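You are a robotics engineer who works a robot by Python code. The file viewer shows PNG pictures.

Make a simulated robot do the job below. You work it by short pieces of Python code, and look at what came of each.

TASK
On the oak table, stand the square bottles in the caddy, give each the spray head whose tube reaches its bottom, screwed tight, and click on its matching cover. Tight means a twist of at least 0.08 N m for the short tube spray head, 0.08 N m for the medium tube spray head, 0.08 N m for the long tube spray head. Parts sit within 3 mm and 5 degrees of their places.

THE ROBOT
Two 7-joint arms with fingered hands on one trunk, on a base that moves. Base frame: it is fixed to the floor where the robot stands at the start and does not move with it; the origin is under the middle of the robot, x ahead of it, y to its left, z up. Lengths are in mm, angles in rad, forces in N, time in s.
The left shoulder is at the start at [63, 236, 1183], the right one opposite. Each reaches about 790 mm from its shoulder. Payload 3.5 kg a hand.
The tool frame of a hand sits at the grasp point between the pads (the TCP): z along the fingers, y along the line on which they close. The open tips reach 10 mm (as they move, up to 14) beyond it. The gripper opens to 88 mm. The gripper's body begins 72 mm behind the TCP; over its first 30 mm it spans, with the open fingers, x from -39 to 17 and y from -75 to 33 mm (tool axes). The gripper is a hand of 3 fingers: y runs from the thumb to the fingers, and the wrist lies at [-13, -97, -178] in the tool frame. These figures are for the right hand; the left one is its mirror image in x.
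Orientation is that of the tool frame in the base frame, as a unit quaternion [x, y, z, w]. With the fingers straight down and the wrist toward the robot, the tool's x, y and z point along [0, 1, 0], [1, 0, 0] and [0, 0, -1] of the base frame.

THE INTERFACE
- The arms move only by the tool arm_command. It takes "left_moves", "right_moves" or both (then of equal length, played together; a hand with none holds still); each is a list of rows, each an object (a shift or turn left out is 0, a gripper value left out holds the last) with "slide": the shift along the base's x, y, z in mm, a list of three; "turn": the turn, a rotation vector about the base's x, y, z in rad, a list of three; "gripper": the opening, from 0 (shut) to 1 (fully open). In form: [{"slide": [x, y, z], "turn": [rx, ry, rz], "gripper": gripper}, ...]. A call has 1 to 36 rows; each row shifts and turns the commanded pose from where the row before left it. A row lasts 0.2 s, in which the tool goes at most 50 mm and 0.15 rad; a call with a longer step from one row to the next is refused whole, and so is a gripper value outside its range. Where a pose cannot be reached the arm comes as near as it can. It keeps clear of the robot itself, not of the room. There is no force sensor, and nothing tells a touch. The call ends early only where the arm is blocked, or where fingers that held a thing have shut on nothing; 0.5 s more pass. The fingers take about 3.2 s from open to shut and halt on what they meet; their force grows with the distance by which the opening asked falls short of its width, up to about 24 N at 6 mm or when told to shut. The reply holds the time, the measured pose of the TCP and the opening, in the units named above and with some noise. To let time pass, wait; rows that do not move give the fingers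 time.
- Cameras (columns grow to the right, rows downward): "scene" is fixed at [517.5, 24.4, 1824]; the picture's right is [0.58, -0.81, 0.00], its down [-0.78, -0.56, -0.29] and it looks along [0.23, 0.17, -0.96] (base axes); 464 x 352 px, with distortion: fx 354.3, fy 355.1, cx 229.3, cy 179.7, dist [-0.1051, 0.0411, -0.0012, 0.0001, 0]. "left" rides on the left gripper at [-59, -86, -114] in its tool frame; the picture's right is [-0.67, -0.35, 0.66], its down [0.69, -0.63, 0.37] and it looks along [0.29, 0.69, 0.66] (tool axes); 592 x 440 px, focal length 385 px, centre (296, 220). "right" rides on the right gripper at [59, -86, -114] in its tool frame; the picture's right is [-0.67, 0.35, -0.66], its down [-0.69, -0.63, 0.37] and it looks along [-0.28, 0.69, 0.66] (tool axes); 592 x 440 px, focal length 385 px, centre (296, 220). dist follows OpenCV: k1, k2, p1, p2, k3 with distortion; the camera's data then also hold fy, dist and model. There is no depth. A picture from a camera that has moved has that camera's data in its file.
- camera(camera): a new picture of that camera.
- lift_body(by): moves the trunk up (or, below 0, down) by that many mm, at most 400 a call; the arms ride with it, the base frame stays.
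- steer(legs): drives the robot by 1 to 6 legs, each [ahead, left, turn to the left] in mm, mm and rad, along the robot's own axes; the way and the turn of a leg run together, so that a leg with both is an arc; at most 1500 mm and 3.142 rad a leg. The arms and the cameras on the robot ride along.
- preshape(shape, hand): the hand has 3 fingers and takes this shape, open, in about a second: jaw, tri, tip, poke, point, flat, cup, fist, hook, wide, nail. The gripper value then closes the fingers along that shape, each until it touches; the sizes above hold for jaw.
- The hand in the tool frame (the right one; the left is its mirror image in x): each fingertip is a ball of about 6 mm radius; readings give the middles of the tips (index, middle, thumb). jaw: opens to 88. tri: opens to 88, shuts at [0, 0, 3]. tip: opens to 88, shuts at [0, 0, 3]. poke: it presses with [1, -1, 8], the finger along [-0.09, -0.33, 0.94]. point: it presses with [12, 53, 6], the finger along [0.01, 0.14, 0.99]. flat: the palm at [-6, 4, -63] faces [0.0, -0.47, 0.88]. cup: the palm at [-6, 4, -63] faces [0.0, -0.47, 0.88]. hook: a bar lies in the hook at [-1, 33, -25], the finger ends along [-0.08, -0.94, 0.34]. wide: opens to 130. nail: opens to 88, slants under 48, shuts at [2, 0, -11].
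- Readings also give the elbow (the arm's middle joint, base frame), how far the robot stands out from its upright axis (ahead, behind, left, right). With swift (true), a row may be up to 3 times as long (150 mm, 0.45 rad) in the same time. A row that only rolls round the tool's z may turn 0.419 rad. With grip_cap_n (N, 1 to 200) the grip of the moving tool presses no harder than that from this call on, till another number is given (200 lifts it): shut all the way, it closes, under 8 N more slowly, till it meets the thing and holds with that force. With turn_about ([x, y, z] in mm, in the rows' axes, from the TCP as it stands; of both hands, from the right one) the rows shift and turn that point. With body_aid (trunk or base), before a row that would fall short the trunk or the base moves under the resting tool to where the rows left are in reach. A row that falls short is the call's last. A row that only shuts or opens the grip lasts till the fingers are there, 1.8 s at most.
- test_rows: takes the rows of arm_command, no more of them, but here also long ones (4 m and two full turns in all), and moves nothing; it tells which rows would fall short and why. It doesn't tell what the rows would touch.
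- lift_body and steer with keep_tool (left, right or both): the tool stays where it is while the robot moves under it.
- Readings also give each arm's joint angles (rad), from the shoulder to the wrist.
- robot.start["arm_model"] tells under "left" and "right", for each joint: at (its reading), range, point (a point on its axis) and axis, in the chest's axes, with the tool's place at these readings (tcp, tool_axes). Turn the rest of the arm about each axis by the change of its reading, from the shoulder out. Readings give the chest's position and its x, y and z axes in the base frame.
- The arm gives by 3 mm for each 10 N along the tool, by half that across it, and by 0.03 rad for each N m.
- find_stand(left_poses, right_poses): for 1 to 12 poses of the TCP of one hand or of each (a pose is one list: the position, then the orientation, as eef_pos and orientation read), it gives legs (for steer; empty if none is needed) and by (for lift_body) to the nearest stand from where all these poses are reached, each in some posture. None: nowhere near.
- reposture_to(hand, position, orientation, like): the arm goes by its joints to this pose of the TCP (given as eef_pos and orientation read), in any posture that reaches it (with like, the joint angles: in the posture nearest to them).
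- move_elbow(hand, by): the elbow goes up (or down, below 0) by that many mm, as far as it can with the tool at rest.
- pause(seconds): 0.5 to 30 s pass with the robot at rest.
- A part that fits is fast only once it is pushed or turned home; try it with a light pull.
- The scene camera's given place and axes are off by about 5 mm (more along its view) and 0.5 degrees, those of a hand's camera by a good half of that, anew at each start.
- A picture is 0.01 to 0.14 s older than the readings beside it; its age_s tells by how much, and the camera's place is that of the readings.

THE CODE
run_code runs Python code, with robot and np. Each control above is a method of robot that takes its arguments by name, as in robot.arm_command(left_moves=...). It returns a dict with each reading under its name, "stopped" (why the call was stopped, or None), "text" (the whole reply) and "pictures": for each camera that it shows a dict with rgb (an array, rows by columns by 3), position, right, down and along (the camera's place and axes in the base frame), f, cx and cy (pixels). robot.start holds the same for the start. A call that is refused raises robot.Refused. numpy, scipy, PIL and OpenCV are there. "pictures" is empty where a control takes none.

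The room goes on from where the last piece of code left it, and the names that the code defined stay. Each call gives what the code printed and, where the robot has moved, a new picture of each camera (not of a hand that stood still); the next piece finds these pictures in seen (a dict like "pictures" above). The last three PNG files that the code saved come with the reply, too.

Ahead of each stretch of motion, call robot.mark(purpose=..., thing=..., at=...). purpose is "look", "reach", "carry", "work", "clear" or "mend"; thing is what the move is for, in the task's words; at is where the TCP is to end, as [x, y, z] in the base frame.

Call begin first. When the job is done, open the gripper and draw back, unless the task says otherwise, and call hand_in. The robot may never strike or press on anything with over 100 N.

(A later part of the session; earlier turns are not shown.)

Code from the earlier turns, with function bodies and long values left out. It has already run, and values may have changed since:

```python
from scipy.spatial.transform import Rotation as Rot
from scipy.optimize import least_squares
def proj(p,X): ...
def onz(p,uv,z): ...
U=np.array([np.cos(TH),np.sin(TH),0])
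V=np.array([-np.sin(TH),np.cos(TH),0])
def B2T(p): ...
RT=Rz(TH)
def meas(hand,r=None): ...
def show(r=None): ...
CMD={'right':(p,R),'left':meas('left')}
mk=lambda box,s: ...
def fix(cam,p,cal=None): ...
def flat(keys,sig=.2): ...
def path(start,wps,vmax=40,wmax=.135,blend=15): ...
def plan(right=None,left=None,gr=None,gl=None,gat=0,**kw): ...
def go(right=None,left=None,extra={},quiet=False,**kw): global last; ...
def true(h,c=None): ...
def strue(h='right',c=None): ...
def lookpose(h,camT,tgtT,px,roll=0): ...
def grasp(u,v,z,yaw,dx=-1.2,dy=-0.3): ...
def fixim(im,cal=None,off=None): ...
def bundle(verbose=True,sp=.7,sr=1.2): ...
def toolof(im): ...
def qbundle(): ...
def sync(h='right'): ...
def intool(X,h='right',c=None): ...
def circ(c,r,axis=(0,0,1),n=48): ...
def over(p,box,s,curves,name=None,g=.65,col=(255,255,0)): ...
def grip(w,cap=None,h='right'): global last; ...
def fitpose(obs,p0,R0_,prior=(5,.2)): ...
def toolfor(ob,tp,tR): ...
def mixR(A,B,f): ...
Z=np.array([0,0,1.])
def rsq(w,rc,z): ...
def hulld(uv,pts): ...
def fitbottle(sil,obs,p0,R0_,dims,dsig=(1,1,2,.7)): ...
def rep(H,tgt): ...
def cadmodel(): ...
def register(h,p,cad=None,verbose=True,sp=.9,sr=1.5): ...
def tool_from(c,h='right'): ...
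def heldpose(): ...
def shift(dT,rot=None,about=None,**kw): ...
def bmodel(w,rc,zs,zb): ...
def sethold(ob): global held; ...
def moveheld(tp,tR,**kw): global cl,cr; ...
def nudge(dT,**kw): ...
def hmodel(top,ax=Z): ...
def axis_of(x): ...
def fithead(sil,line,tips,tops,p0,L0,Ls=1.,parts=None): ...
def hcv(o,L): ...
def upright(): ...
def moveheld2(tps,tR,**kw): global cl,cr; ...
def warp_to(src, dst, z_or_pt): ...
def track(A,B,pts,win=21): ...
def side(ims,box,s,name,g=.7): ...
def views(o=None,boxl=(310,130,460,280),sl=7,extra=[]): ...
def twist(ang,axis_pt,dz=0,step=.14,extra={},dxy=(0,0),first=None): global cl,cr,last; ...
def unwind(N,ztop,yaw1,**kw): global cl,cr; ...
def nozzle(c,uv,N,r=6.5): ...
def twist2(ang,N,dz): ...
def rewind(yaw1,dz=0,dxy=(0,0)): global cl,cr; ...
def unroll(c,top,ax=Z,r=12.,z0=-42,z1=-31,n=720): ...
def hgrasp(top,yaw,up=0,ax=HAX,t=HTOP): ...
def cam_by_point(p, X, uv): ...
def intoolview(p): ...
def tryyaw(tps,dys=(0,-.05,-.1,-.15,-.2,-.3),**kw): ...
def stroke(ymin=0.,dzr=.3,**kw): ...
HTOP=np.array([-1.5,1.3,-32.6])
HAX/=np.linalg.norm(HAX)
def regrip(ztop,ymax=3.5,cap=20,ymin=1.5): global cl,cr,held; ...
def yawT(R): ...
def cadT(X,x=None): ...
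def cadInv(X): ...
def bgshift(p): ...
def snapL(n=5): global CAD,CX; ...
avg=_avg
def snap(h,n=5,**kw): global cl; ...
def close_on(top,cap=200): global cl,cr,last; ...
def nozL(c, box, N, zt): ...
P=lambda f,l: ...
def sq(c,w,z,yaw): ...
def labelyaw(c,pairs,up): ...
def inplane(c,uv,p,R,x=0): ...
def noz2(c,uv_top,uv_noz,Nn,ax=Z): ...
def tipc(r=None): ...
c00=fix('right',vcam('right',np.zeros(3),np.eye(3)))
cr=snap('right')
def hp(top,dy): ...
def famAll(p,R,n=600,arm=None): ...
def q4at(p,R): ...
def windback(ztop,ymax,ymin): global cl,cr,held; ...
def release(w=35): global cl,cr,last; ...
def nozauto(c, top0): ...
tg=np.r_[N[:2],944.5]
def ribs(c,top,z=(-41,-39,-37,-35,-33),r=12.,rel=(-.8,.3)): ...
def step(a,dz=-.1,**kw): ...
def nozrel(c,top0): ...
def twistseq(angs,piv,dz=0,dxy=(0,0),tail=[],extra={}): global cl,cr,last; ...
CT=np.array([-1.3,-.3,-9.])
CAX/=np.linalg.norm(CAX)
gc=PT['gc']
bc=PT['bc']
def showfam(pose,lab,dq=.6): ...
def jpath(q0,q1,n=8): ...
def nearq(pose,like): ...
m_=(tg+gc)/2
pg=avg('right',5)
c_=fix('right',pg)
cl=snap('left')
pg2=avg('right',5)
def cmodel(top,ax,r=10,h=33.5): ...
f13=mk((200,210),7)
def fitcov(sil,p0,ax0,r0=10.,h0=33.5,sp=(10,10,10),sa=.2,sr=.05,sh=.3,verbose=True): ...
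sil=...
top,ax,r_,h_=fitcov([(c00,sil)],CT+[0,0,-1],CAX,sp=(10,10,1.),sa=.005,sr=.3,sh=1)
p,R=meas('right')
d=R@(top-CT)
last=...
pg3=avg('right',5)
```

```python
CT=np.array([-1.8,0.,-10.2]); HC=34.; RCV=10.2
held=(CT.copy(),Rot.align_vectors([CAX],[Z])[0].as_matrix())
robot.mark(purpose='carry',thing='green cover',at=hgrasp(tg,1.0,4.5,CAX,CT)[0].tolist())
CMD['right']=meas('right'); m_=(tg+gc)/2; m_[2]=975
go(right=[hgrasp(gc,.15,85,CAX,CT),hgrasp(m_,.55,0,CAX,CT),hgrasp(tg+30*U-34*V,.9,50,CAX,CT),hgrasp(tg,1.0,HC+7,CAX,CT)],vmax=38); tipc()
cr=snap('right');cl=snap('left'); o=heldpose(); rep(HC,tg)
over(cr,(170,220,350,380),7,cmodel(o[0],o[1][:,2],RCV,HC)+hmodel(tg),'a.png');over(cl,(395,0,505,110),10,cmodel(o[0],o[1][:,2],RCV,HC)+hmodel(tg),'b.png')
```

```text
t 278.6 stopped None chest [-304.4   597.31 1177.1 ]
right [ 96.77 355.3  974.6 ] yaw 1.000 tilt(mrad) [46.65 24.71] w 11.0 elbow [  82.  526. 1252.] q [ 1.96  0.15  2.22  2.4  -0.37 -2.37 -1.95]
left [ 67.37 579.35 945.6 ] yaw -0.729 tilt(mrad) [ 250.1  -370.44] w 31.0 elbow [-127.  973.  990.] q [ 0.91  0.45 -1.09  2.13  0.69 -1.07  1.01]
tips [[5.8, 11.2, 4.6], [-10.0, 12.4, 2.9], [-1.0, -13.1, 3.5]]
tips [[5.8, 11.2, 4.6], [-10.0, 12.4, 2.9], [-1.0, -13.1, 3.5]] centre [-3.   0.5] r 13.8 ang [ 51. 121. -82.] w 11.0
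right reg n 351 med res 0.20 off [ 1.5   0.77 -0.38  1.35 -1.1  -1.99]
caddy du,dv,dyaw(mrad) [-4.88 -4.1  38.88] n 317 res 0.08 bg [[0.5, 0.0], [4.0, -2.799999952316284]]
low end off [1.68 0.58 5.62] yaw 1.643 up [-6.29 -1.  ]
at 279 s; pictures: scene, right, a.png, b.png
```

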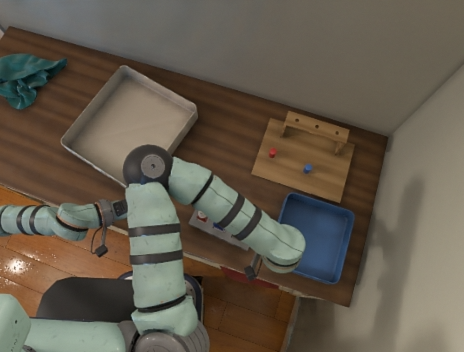

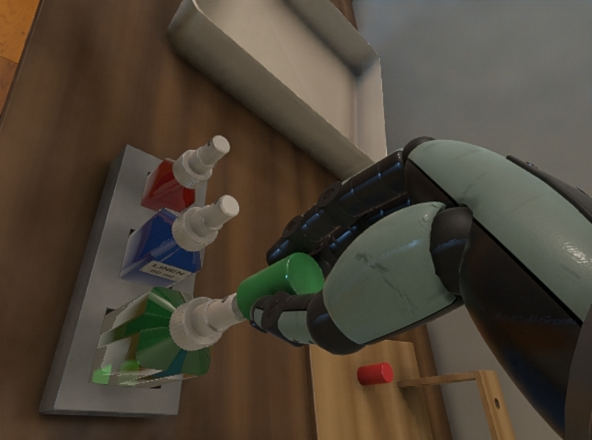

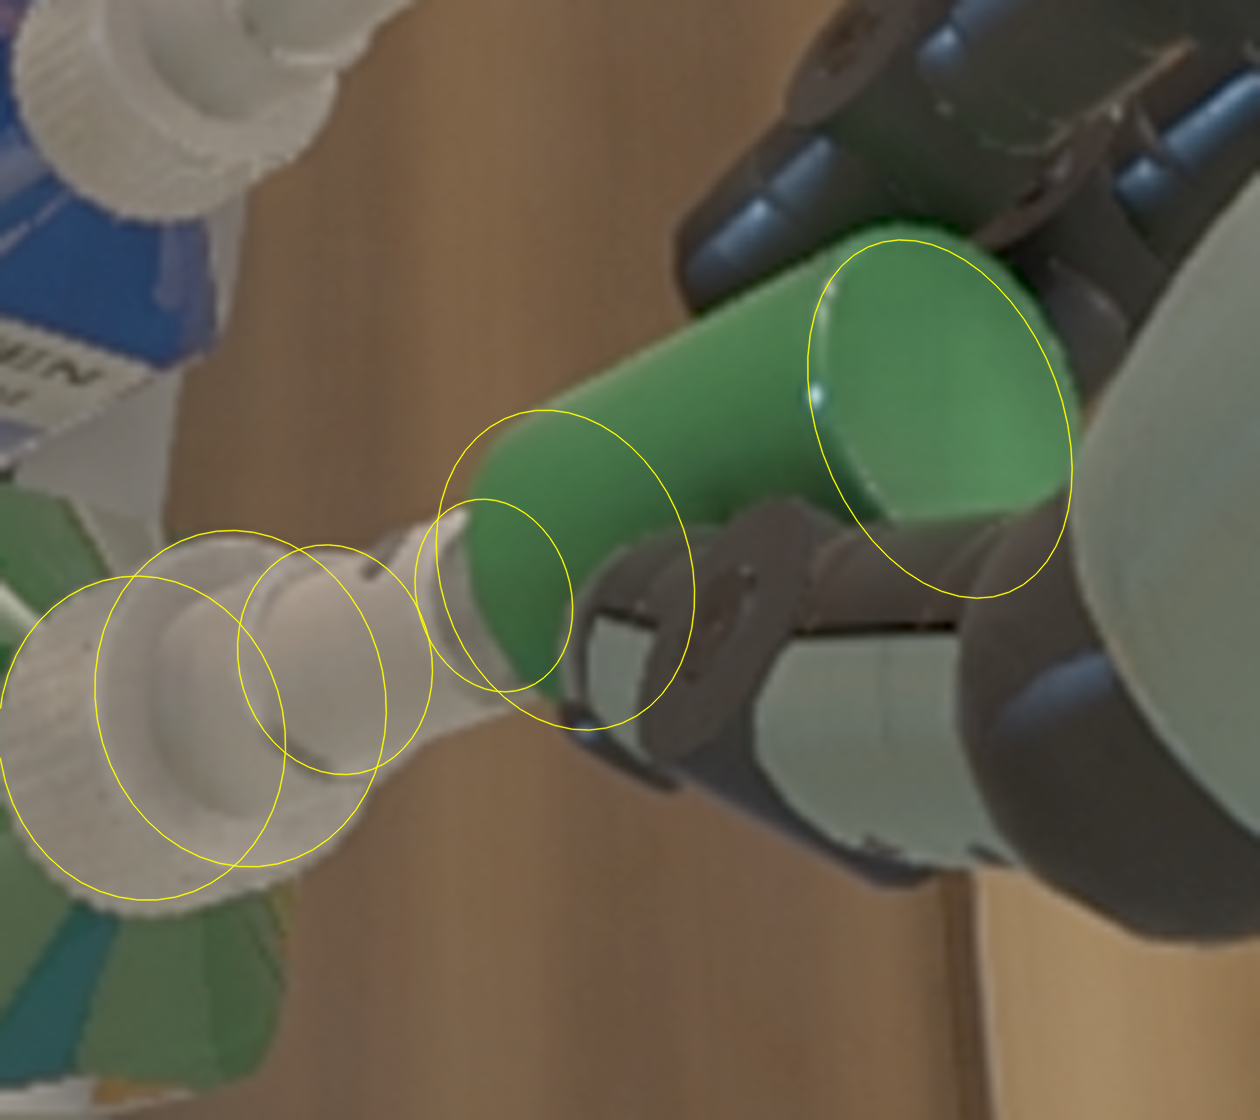

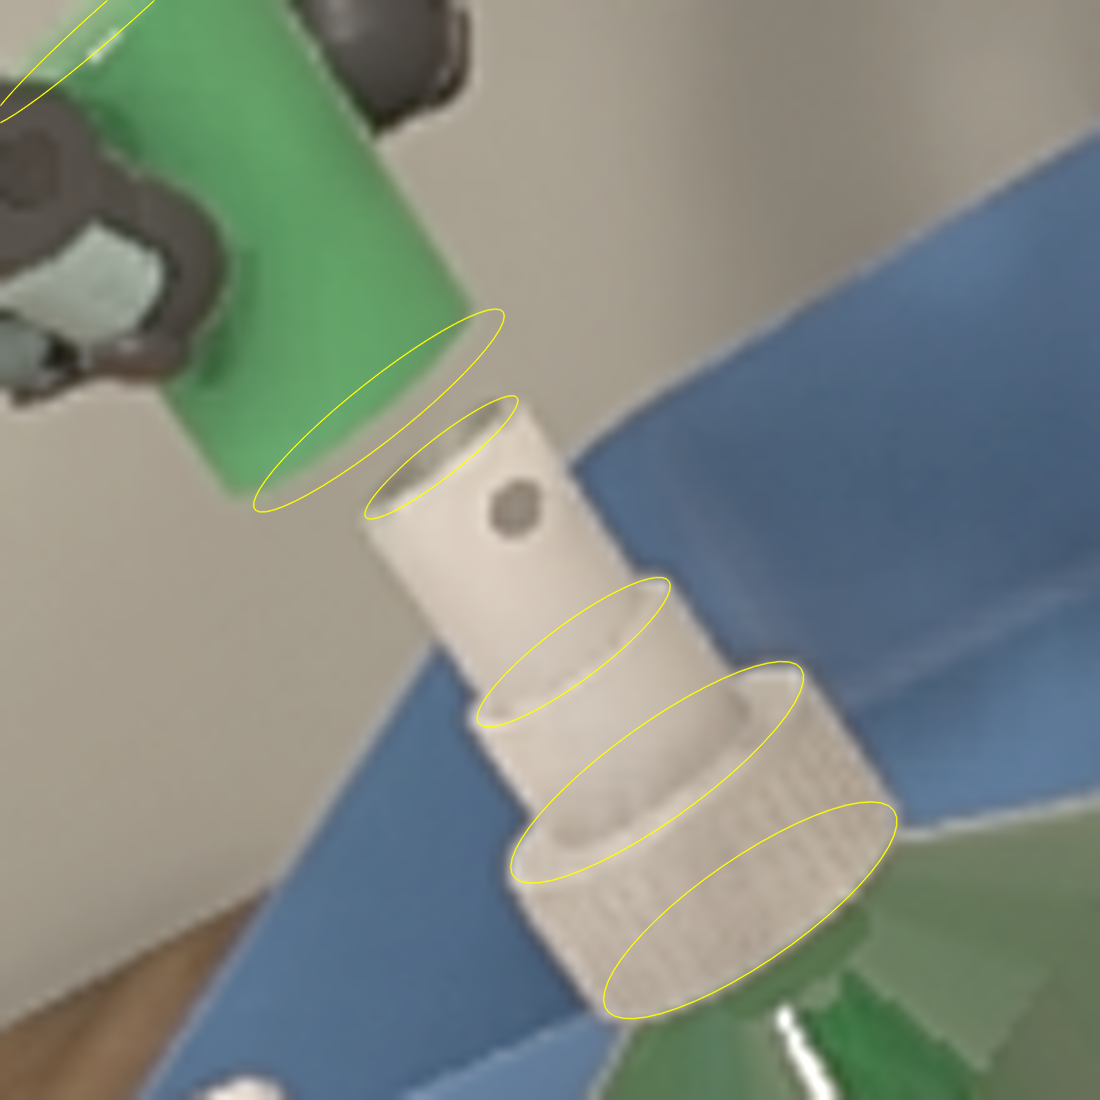

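```python
fr_=mk((170,220),7);fl_=mk((395,0),10)
hd=fithead([(cr,'col',P(fr_,[(20,840),(80,900),(150,917),(250,895),(330,850),(230,540),(160,562),(60,615)])),(cr,'btn',P(fr_,[(420,527),(440,733),(500,712)])),
 (cl,'btn',P(fl_,[(372,545),(440,645),(570,468),(630,562)])),(cl,'col',P(fl_,[(512,895),(590,1000),(815,690),(890,795),(700,1010),(790,957)]))],[],[],[(cl,fl_(441,457))],tg,100)
cv=fitcov([(cr,P(fr_,[(465,540),(480,465),(520,420),(650,345),(800,262),(900,224),(990,252),(1050,330),(1078,405),(490,635),(535,690)])),(cl,P(fl_,[(165,400),(225,490),(300,470),(390,402),(455,345),(470,303),(380,158),(300,30)]))],o[0],Z,RCV,HC,sr=.3,sh=1)
def covrep(cv,hd): print('cover top',B2T(cv[0]),'rim',B2T(cv[0]-cv[3]*cv[1]),'tilt',1000*(RT.T@cv[1])[:2],'rim - head top',RT.T@(cv[0]-cv[3]*cv[1]-hd[0]))
covrep(cv,hd); p,R=tool_from(cr); print(R.T@(cv[0]-p),R.T@cv[1])
over(cr,(170,220,350,380),7,cmodel(*cv)+hmodel(hd[0]),'a.png');over(cl,(395,0,505,110),10,cmodel(*cv)+hmodel(hd[0]),'b.png')
```

```text
top [ 97.54 352.58 943.75] collar bottom [ 97.79 352.13 900.76] tip [ 98.13 351.53 843.76] tilt [-5.87 10.51] L 100.0 sd [0.14 0.12 0.16] [5.15 4.16] 
res [ 0.3  0.1 -0.2  0.5 -0.4  0.3 -0.2 -0.2 -0.1 -0.2  0.   0.4  0.4  0.3  0.1  0.6  0.2 -0.1  0.4  0.3  0.3  0.1  0.9]
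res [ 0.1 -0.  -0.1  0.3  0.3 -0.7  0.4 -0.1 -0.   0.3  0.2 -0.2  0.2 -0.3 -0.4  0.3 -0.7 -0.7 -0.1] r,h (np.float64(10.294429896109744), np.float64(32.98722819224482))
cover top [ 99.15 354.96 985.16] rim [ 99.62 353.48 952.21] tilt [-14.27  45.01] rim - head top [2.08 0.9  8.46]
[ -1.55   1.55 -11.18] [ 0.01  0.07 -1.  ]
at 279 s; pictures: a.png, b.png
```

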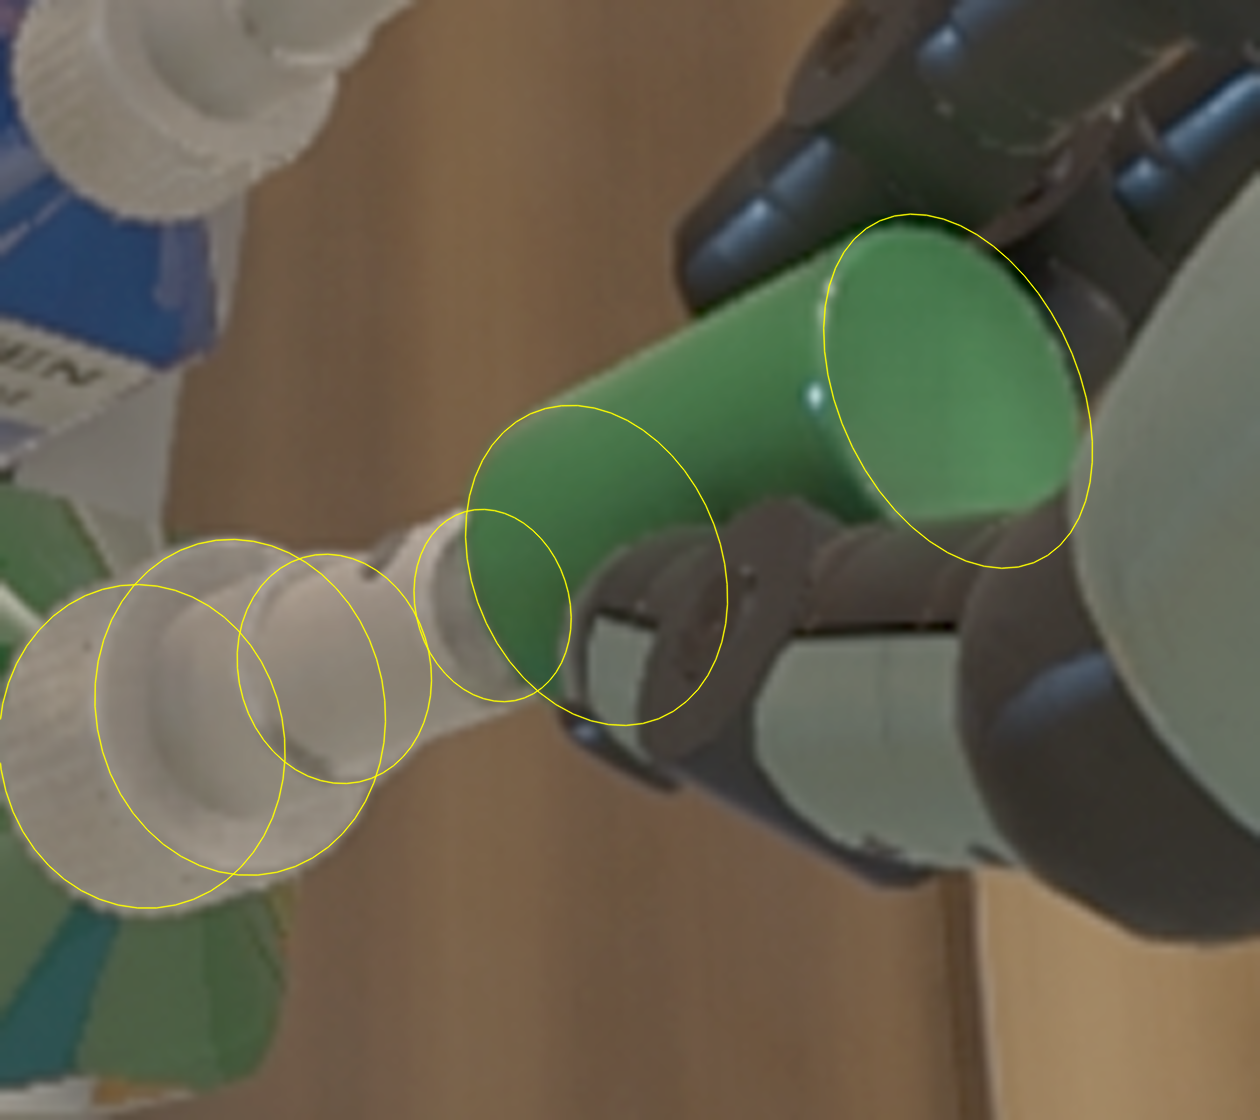

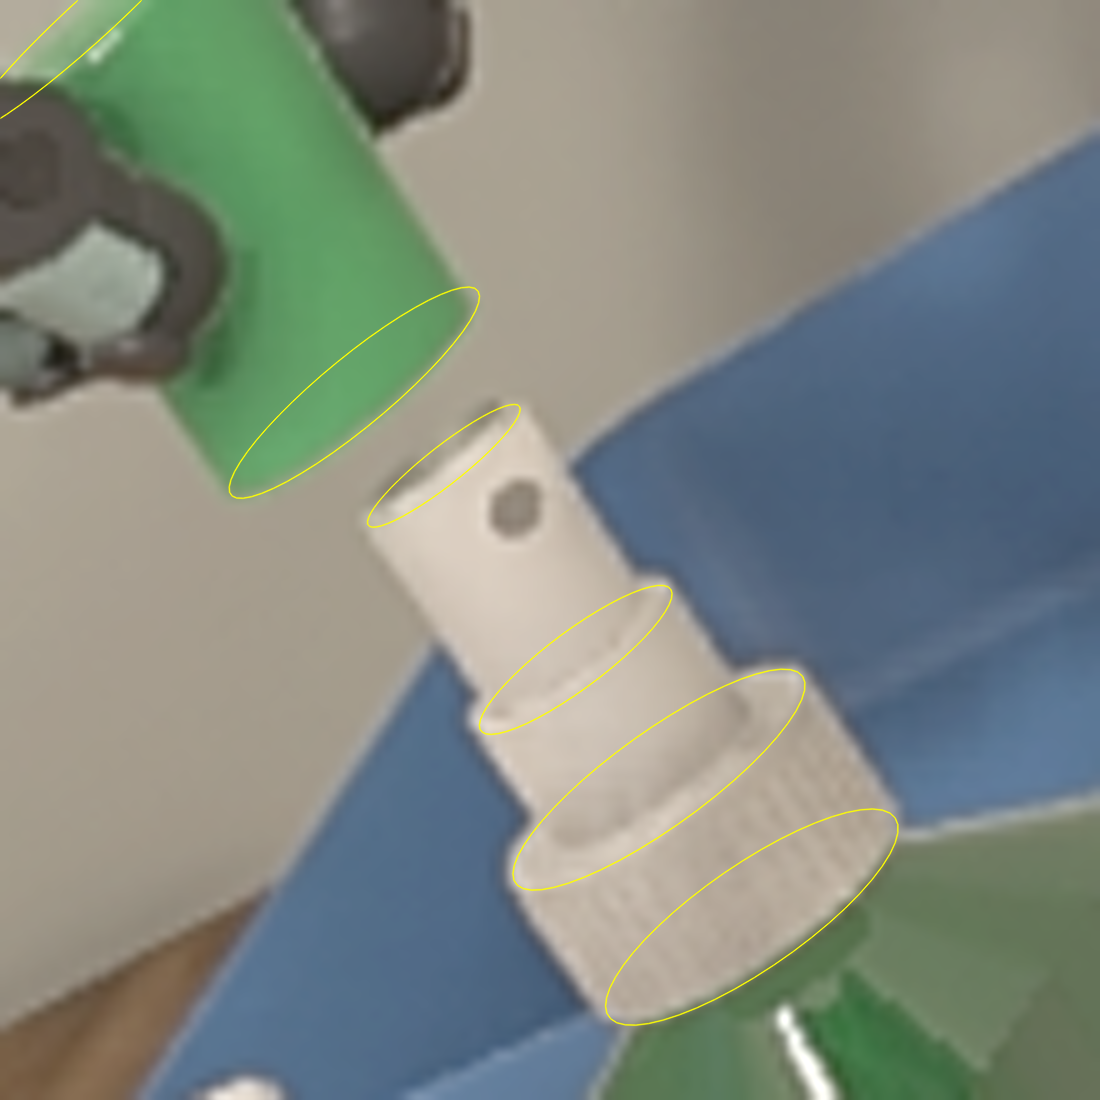

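```python
HC=33.2;RCV=10.25
sethold((cv[0],Rot.align_vectors([cv[1]],[Z])[0].as_matrix())); tg=hd[0].copy()+RT@np.array([.05,-.1,.4])
moveheld(tg+(HC+2)*Z,upright(),vmax=6); e=rep(HC,tg); tipc()
if np.linalg.norm(e[:2])<1.3:
    moveheld(tg+(HC-13)*Z,upright(),vmax=6); rep(HC,tg); tipc()
o=heldpose()
over(cr,(170,220,350,380),7,cmodel(o[0],o[1][:,2],RCV,HC)+hmodel(tg)[1:],'a.png');over(cl,(395,0,505,110),10,cmodel(o[0],o[1][:,2],RCV,HC)+hmodel(tg)[1:],'b.png')
```

```text
right reg n 350 med res 0.18 off [ 1.49  0.37  0.01  1.35 -0.53 -2.22]
caddy du,dv,dyaw(mrad) [-4.87 -3.89 39.05] n 314 res 0.09 bg [[0.20000000298023224, -0.0], [9.5, -5.599999904632568]]
low end off [-0.39  0.75  2.95] yaw -0.293 up [ 5.1  -1.24]
tips [[5.6, 12.2, 4.4], [-9.5, 10.6, 3.6], [0.0, -14.1, 3.4]] centre [-0.7 -0.2] r 13.9 ang [ 63. 129. -87.] w 8.3
right reg n 327 med res 0.19 off [ 1.68  0.42 -0.73  1.13 -1.24 -2.83]
caddy du,dv,dyaw(mrad) [-4.84 -3.97 39.11] n 317 res 0.09 bg [[0.699999988079071, -0.0], [1.100000023841858, 5.800000190734863]]
low end off [ -0.03  -1.23 -13.24] yaw -0.293 up [-5.19  2.86]
tips [[5.6, 12.2, 4.4], [-8.9, 12.1, 2.6], [0.0, -14.1, 3.4]] centre [-1.6 -0. ] r 14.2 ang [ 60. 121. -84.] w 8.3
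at 281 s; pictures: scene, right, a.png, b.png
```

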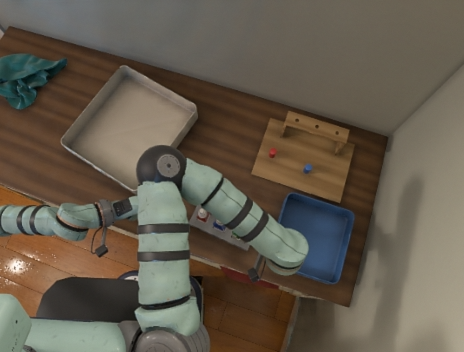

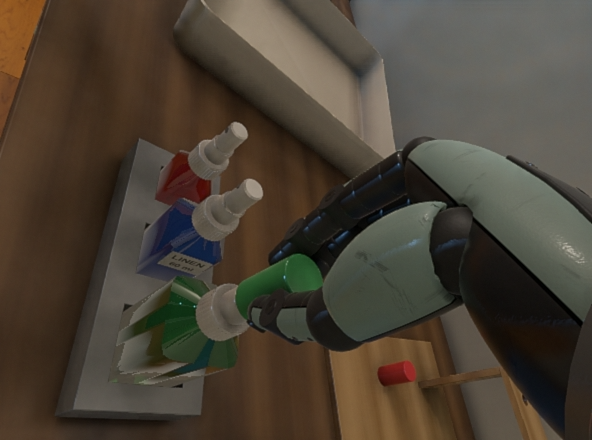

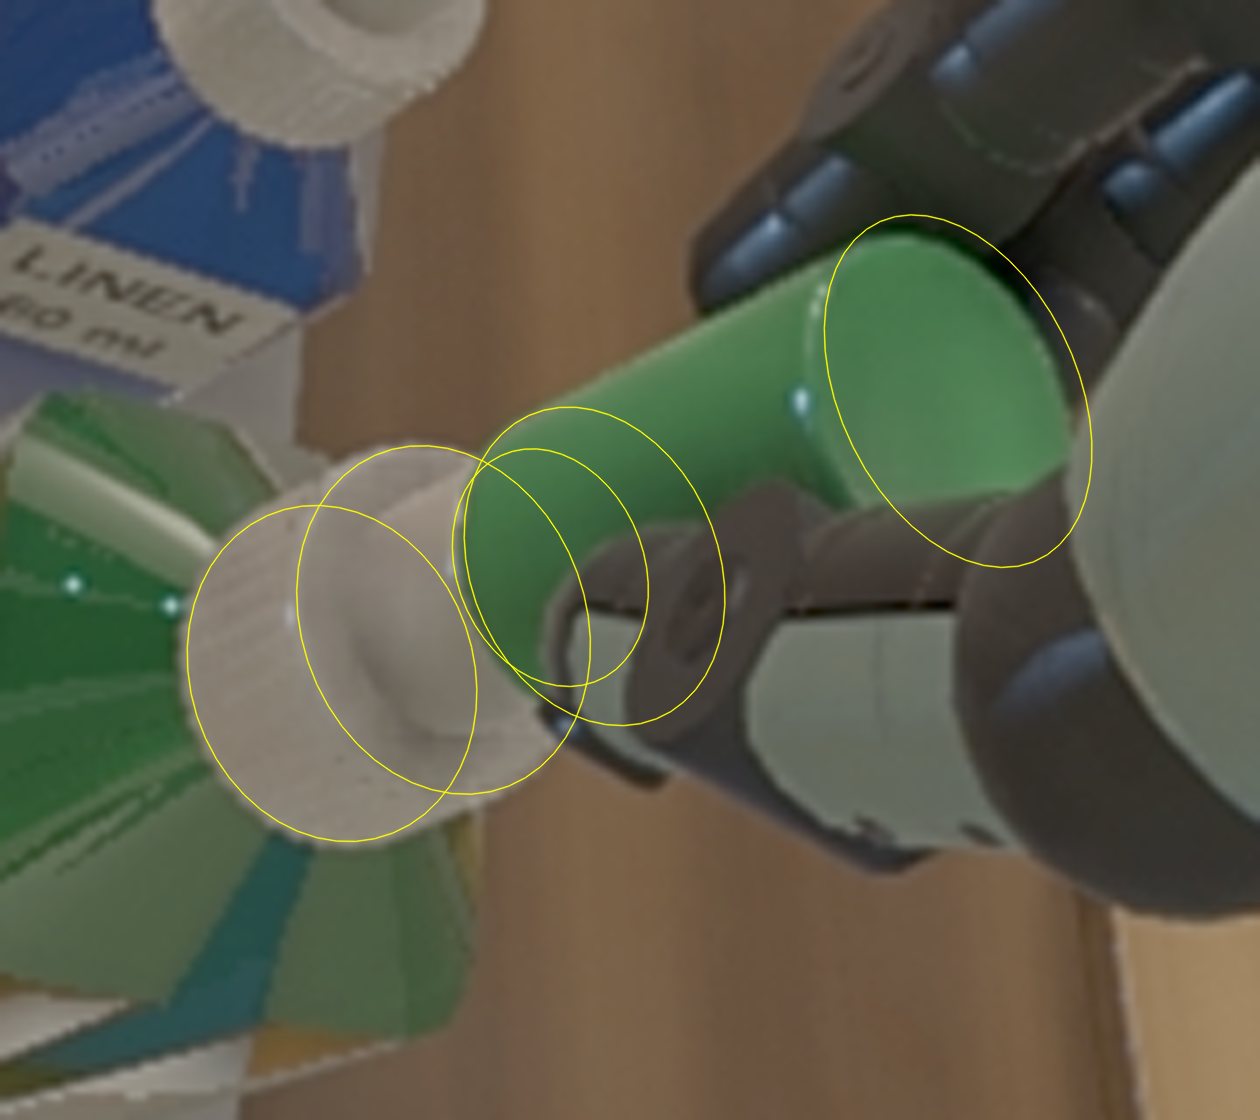

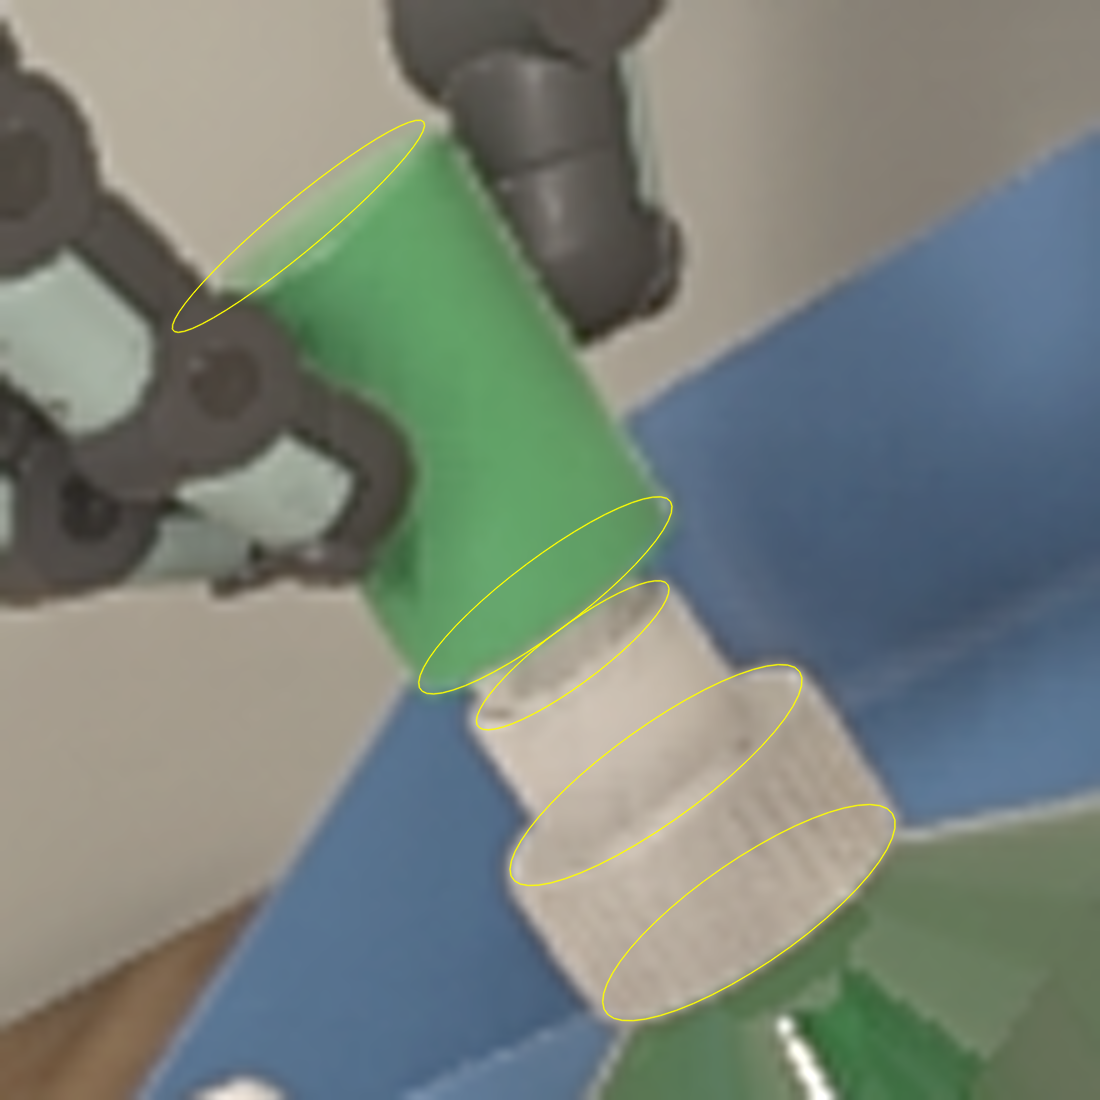

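```python
cv=fitcov([(cr,P(fr_,[(462,545),(478,465),(515,422),(650,345),(790,265),(890,228),(980,260),(1040,335),(1065,405),(487,630),(530,690)])),(cl,P(fl_,[(365,600),(415,685),(490,672),(570,622),(650,553),(665,500),(580,355),(460,160),(330,205),(260,260)]))],o[0],Z,RCV,HC,sr=.3,sh=1); covrep(cv,(tg,))
sethold((cv[0],Rot.align_vectors([cv[1]],[Z])[0].as_matrix())); HC=float(cv[3]); RCV=float(cv[2])
moveheld2([tg+(HC-16)*Z+.3*V,tg+(HC-30.5)*Z+.3*V],upright(),vmax=5); rep(HC,tg); tipc(); o=heldpose()
over(cr,(170,220,350,380),7,cmodel(o[0],o[1][:,2],RCV,HC)+hmodel(tg)[2:],'a.png');over(cl,(405,15,505,115),11,cmodel(o[0],o[1][:,2],RCV,HC)+hmodel(tg)[2:],'b.png')
```

```text
res [ 0.1 -0.1 -0.1  0.1  0.3 -0.4  0.4  0.2  0.1 -0.2  0.2 -0.6 -0.1 -0.1 -0.1  0.1 -0.3  0.1  0.1 -1.5 -1.3] r,h (np.float64(10.334875028433952), np.float64(32.398700563172376))
cover top [ 96.92 351.17 963.26] rim [ 97.66 351.31 930.88] tilt [-23.01  -4.33] rim - head top [  0.07  -1.17 -13.28]
right reg n 329 med res 0.20 off [ 1.31 -0.   -0.22  0.78 -1.19 -2.17]
caddy du,dv,dyaw(mrad) [-4.68 -4.05 39.25] n 316 res 0.09 bg [[0.5, 0.10000000149011612], [-60.20000076293945, 38.900001525878906]]
low end off [  0.32   0.83 -29.09] yaw -0.294 up [-0.89 -0.22]
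tips [[5.6, 12.2, 4.4], [-8.9, 12.1, 2.6], [0.0, -14.1, 3.4]] centre [-1.6 -0. ] r 14.2 ang [ 60. 121. -84.] w 9.0
at 282 s; pictures: scene, right, a.png, b.png
```

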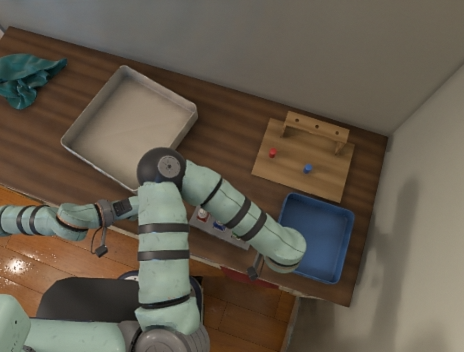

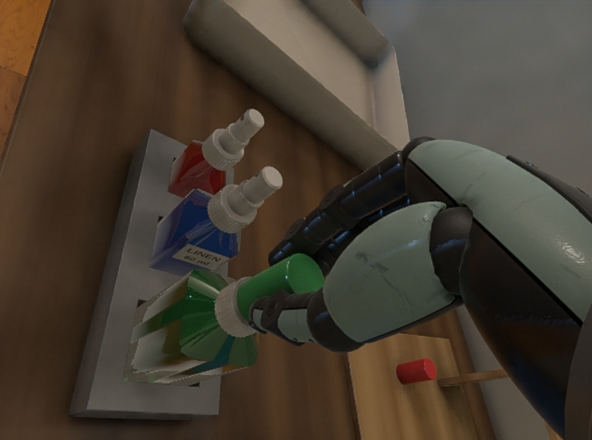

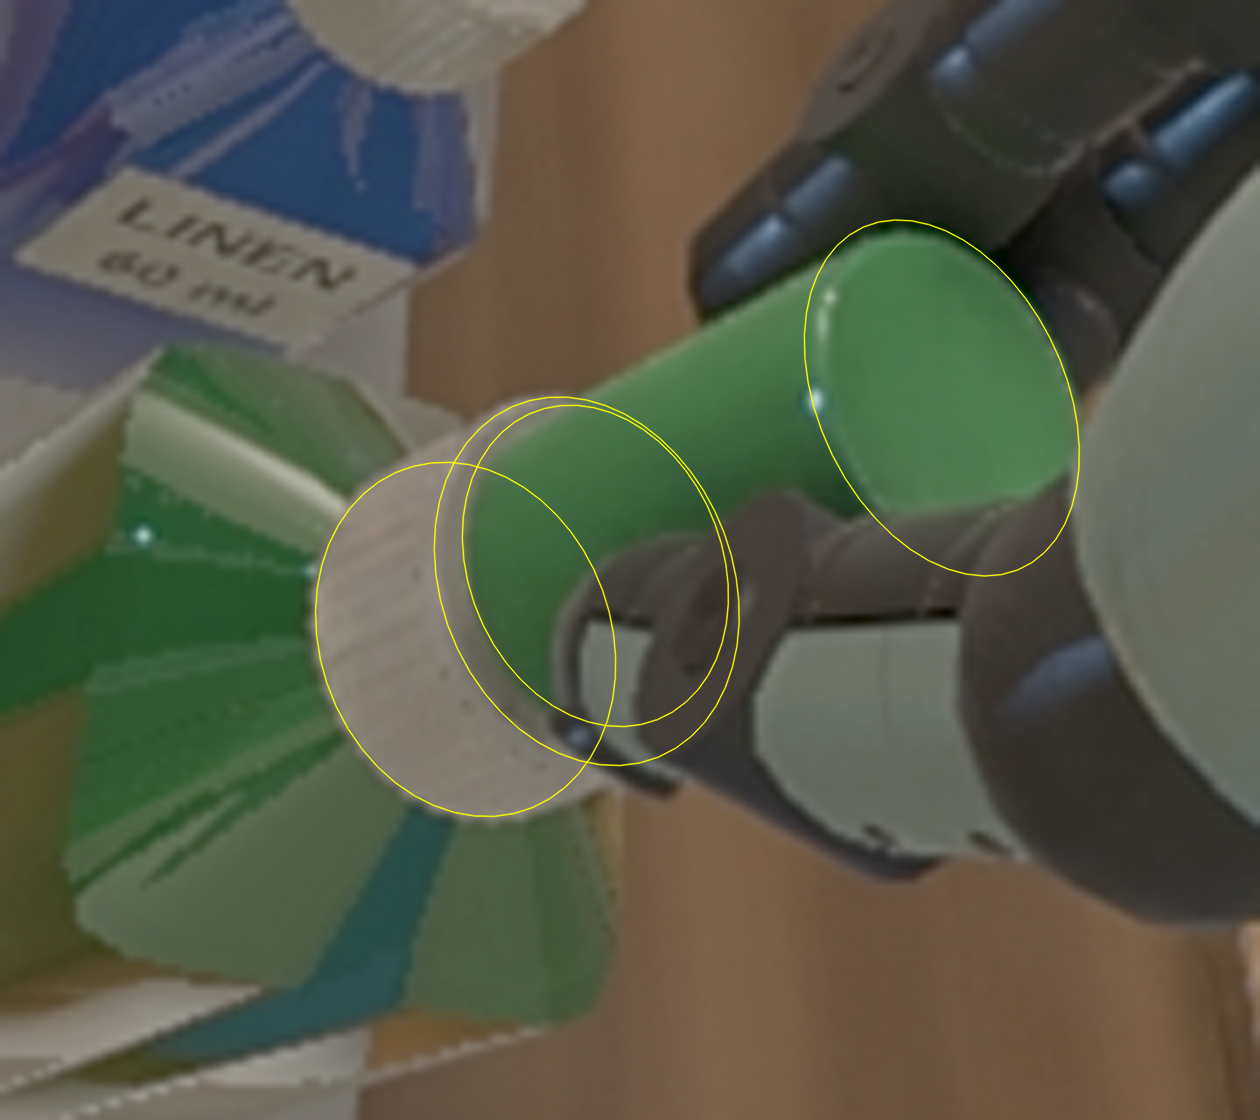

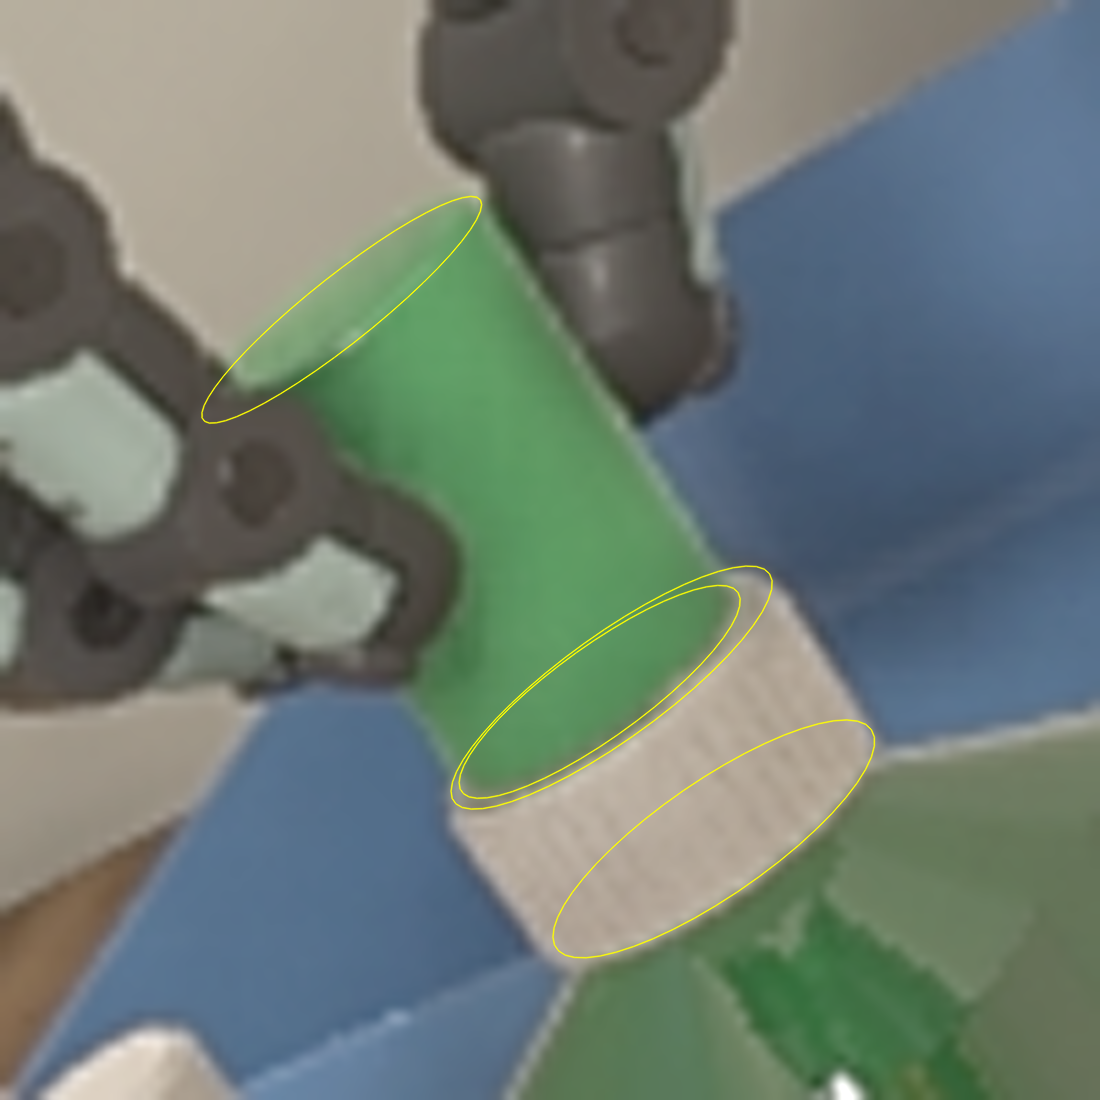

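```python
robot.mark(purpose='work',thing='green cover',at=(tool_from(cr)[0]-1.5*Z).tolist())
CL=[(cr,cl,last)]
last=robot.arm_command(right_moves=[{'slide':[0,0,-1.],'gripper':0.},{'slide':[0,0,-1.5]},{'slide':[0,0,-1.5]}],grip_cap_n=14); cr=snap('right');cl=snap('left'); rep(HC,tg); tipc(); CL.append((cr,cl,last))
side([l[0] for l in CL[-2:]],(200,240,335,350),6,'a.png');side([l[1] for l in CL[-2:]],(415,25,490,110),10,'b.png')
```

```text
right reg n 329 med res 0.19 off [ 1.51  1.07  0.56 -0.01 -1.04 -1.33]
caddy du,dv,dyaw(mrad) [-4.61 -4.25 38.8 ] n 315 res 0.10 bg [[0.699999988079071, 0.10000000149011612], [-46.70000076293945, 54.20000076293945]]
low end off [ -0.05   0.33 -30.85] yaw -0.295 up [-1.25  1.67]
tips [[5.2, 11.3, 3.6], [-8.9, 12.1, 2.6], [-0.8, -13.6, 3.2]] centre [-2.5 -0. ] r 13.7 ang [ 56. 118. -83.] w 10.5
at 283 s; pictures: scene, a.png, b.png
```

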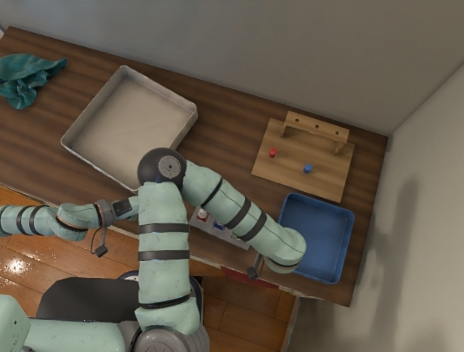

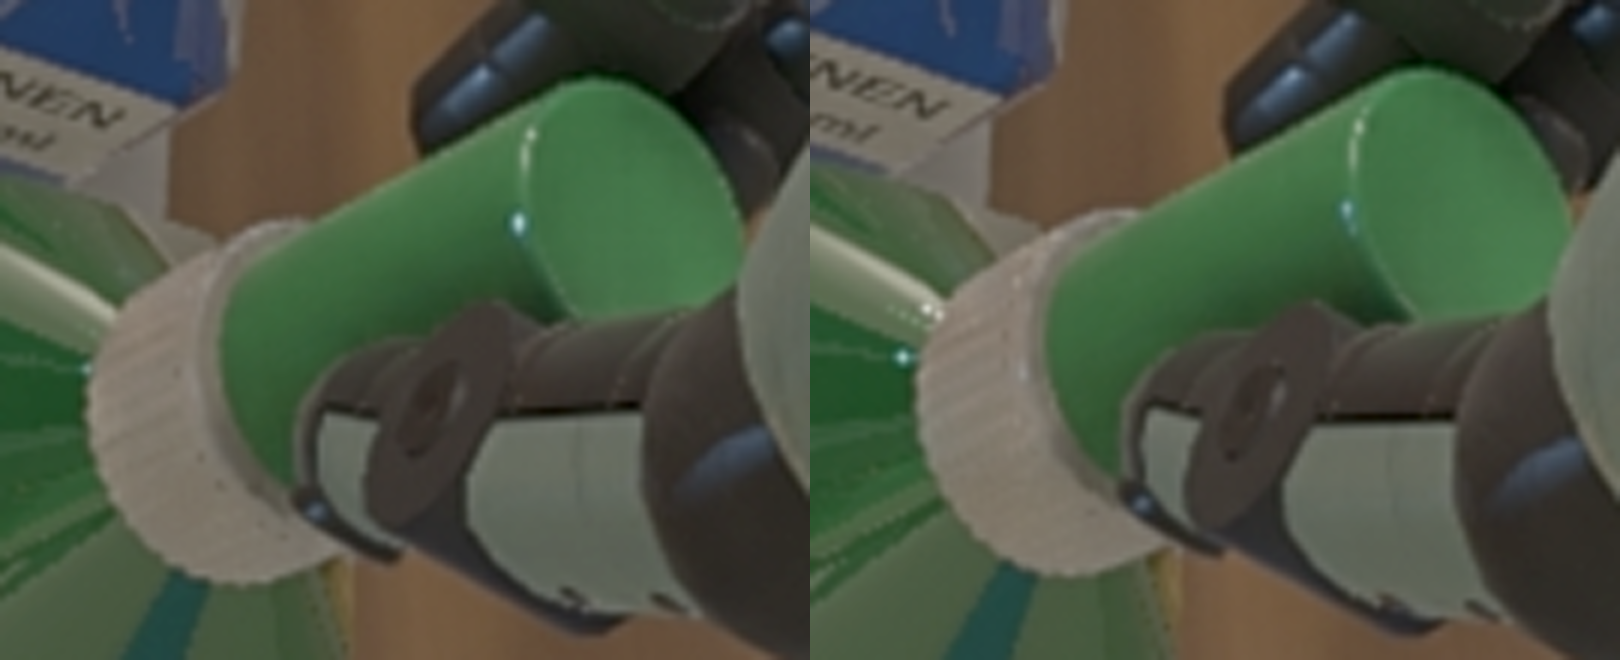

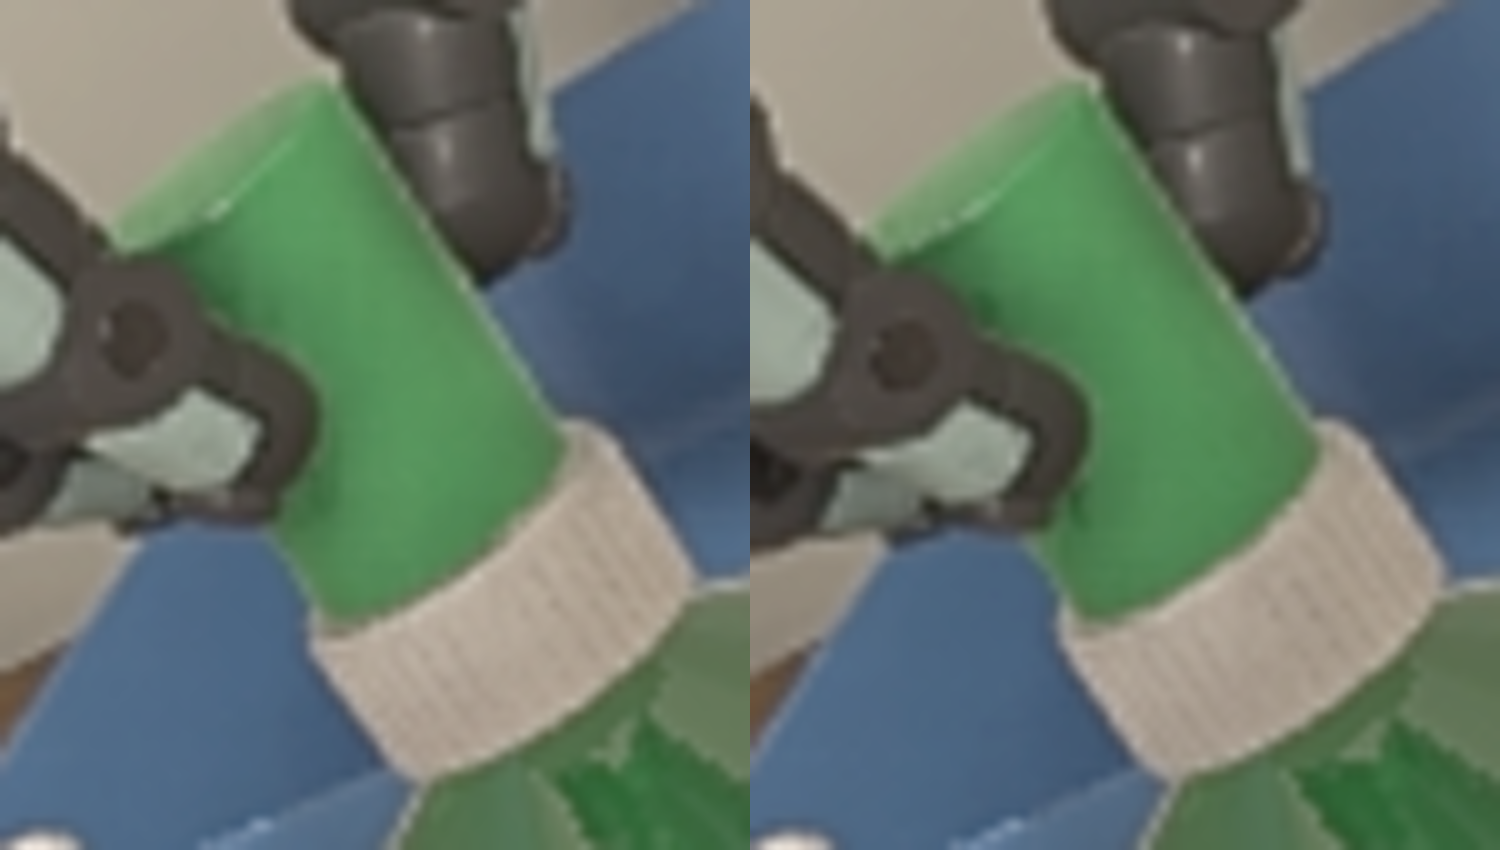

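```python
twistseq([0,0,.02,.025],tg,dz=8); rep(HC,tg); tipc(); CL.append((cr,cl,last))
side([l[0] for l in CL[-2:]],(110,240,335,400),4,'a.png');side([l[1] for l in CL[-2:]],(415,20,565,190),5,'b.png')
```

```text
t 284.1 stopped None chest [-305.64  598.73 1176.7 ]
right [ 96.45 353.21 941.2 ] yaw 1.043 tilt(mrad) [ 7.43 62.15] w 10.0 elbow [  92.  513. 1230.] q [ 1.88  0.18  2.3   2.33 -0.34 -2.37 -1.99]
left [ 66.43 577.65 944.8 ] yaw -0.729 tilt(mrad) [ 250.1  -370.44] w 31.0 elbow [-126.  976.  990.] q [ 0.91  0.45 -1.09  2.13  0.69 -1.07  1.01]
tips [[4.6, 11.9, 3.4], [-8.9, 12.1, 2.6], [-0.8, -13.6, 3.2]]
right reg n 327 med res 0.18 off [ 0.81 -0.19  0.37  0.8  -1.13 -2.06]
caddy du,dv,dyaw(mrad) [-4.87 -3.83 39.44] n 319 res 0.09 bg [[1.100000023841858, 0.20000000298023224], [23.600000381469727, -12.5]]
low end off [  0.1    0.91 -25.67] yaw -0.248 up [1.9  1.45]
tips [[4.6, 11.9, 3.4], [-8.9, 12.1, 2.6], [-0.8, -13.6, 3.2]] centre [-2.3  0. ] r 13.7 ang [ 60. 119. -84.] w 10.0
at 284 s; pictures: scene, right, a.png, b.png
```

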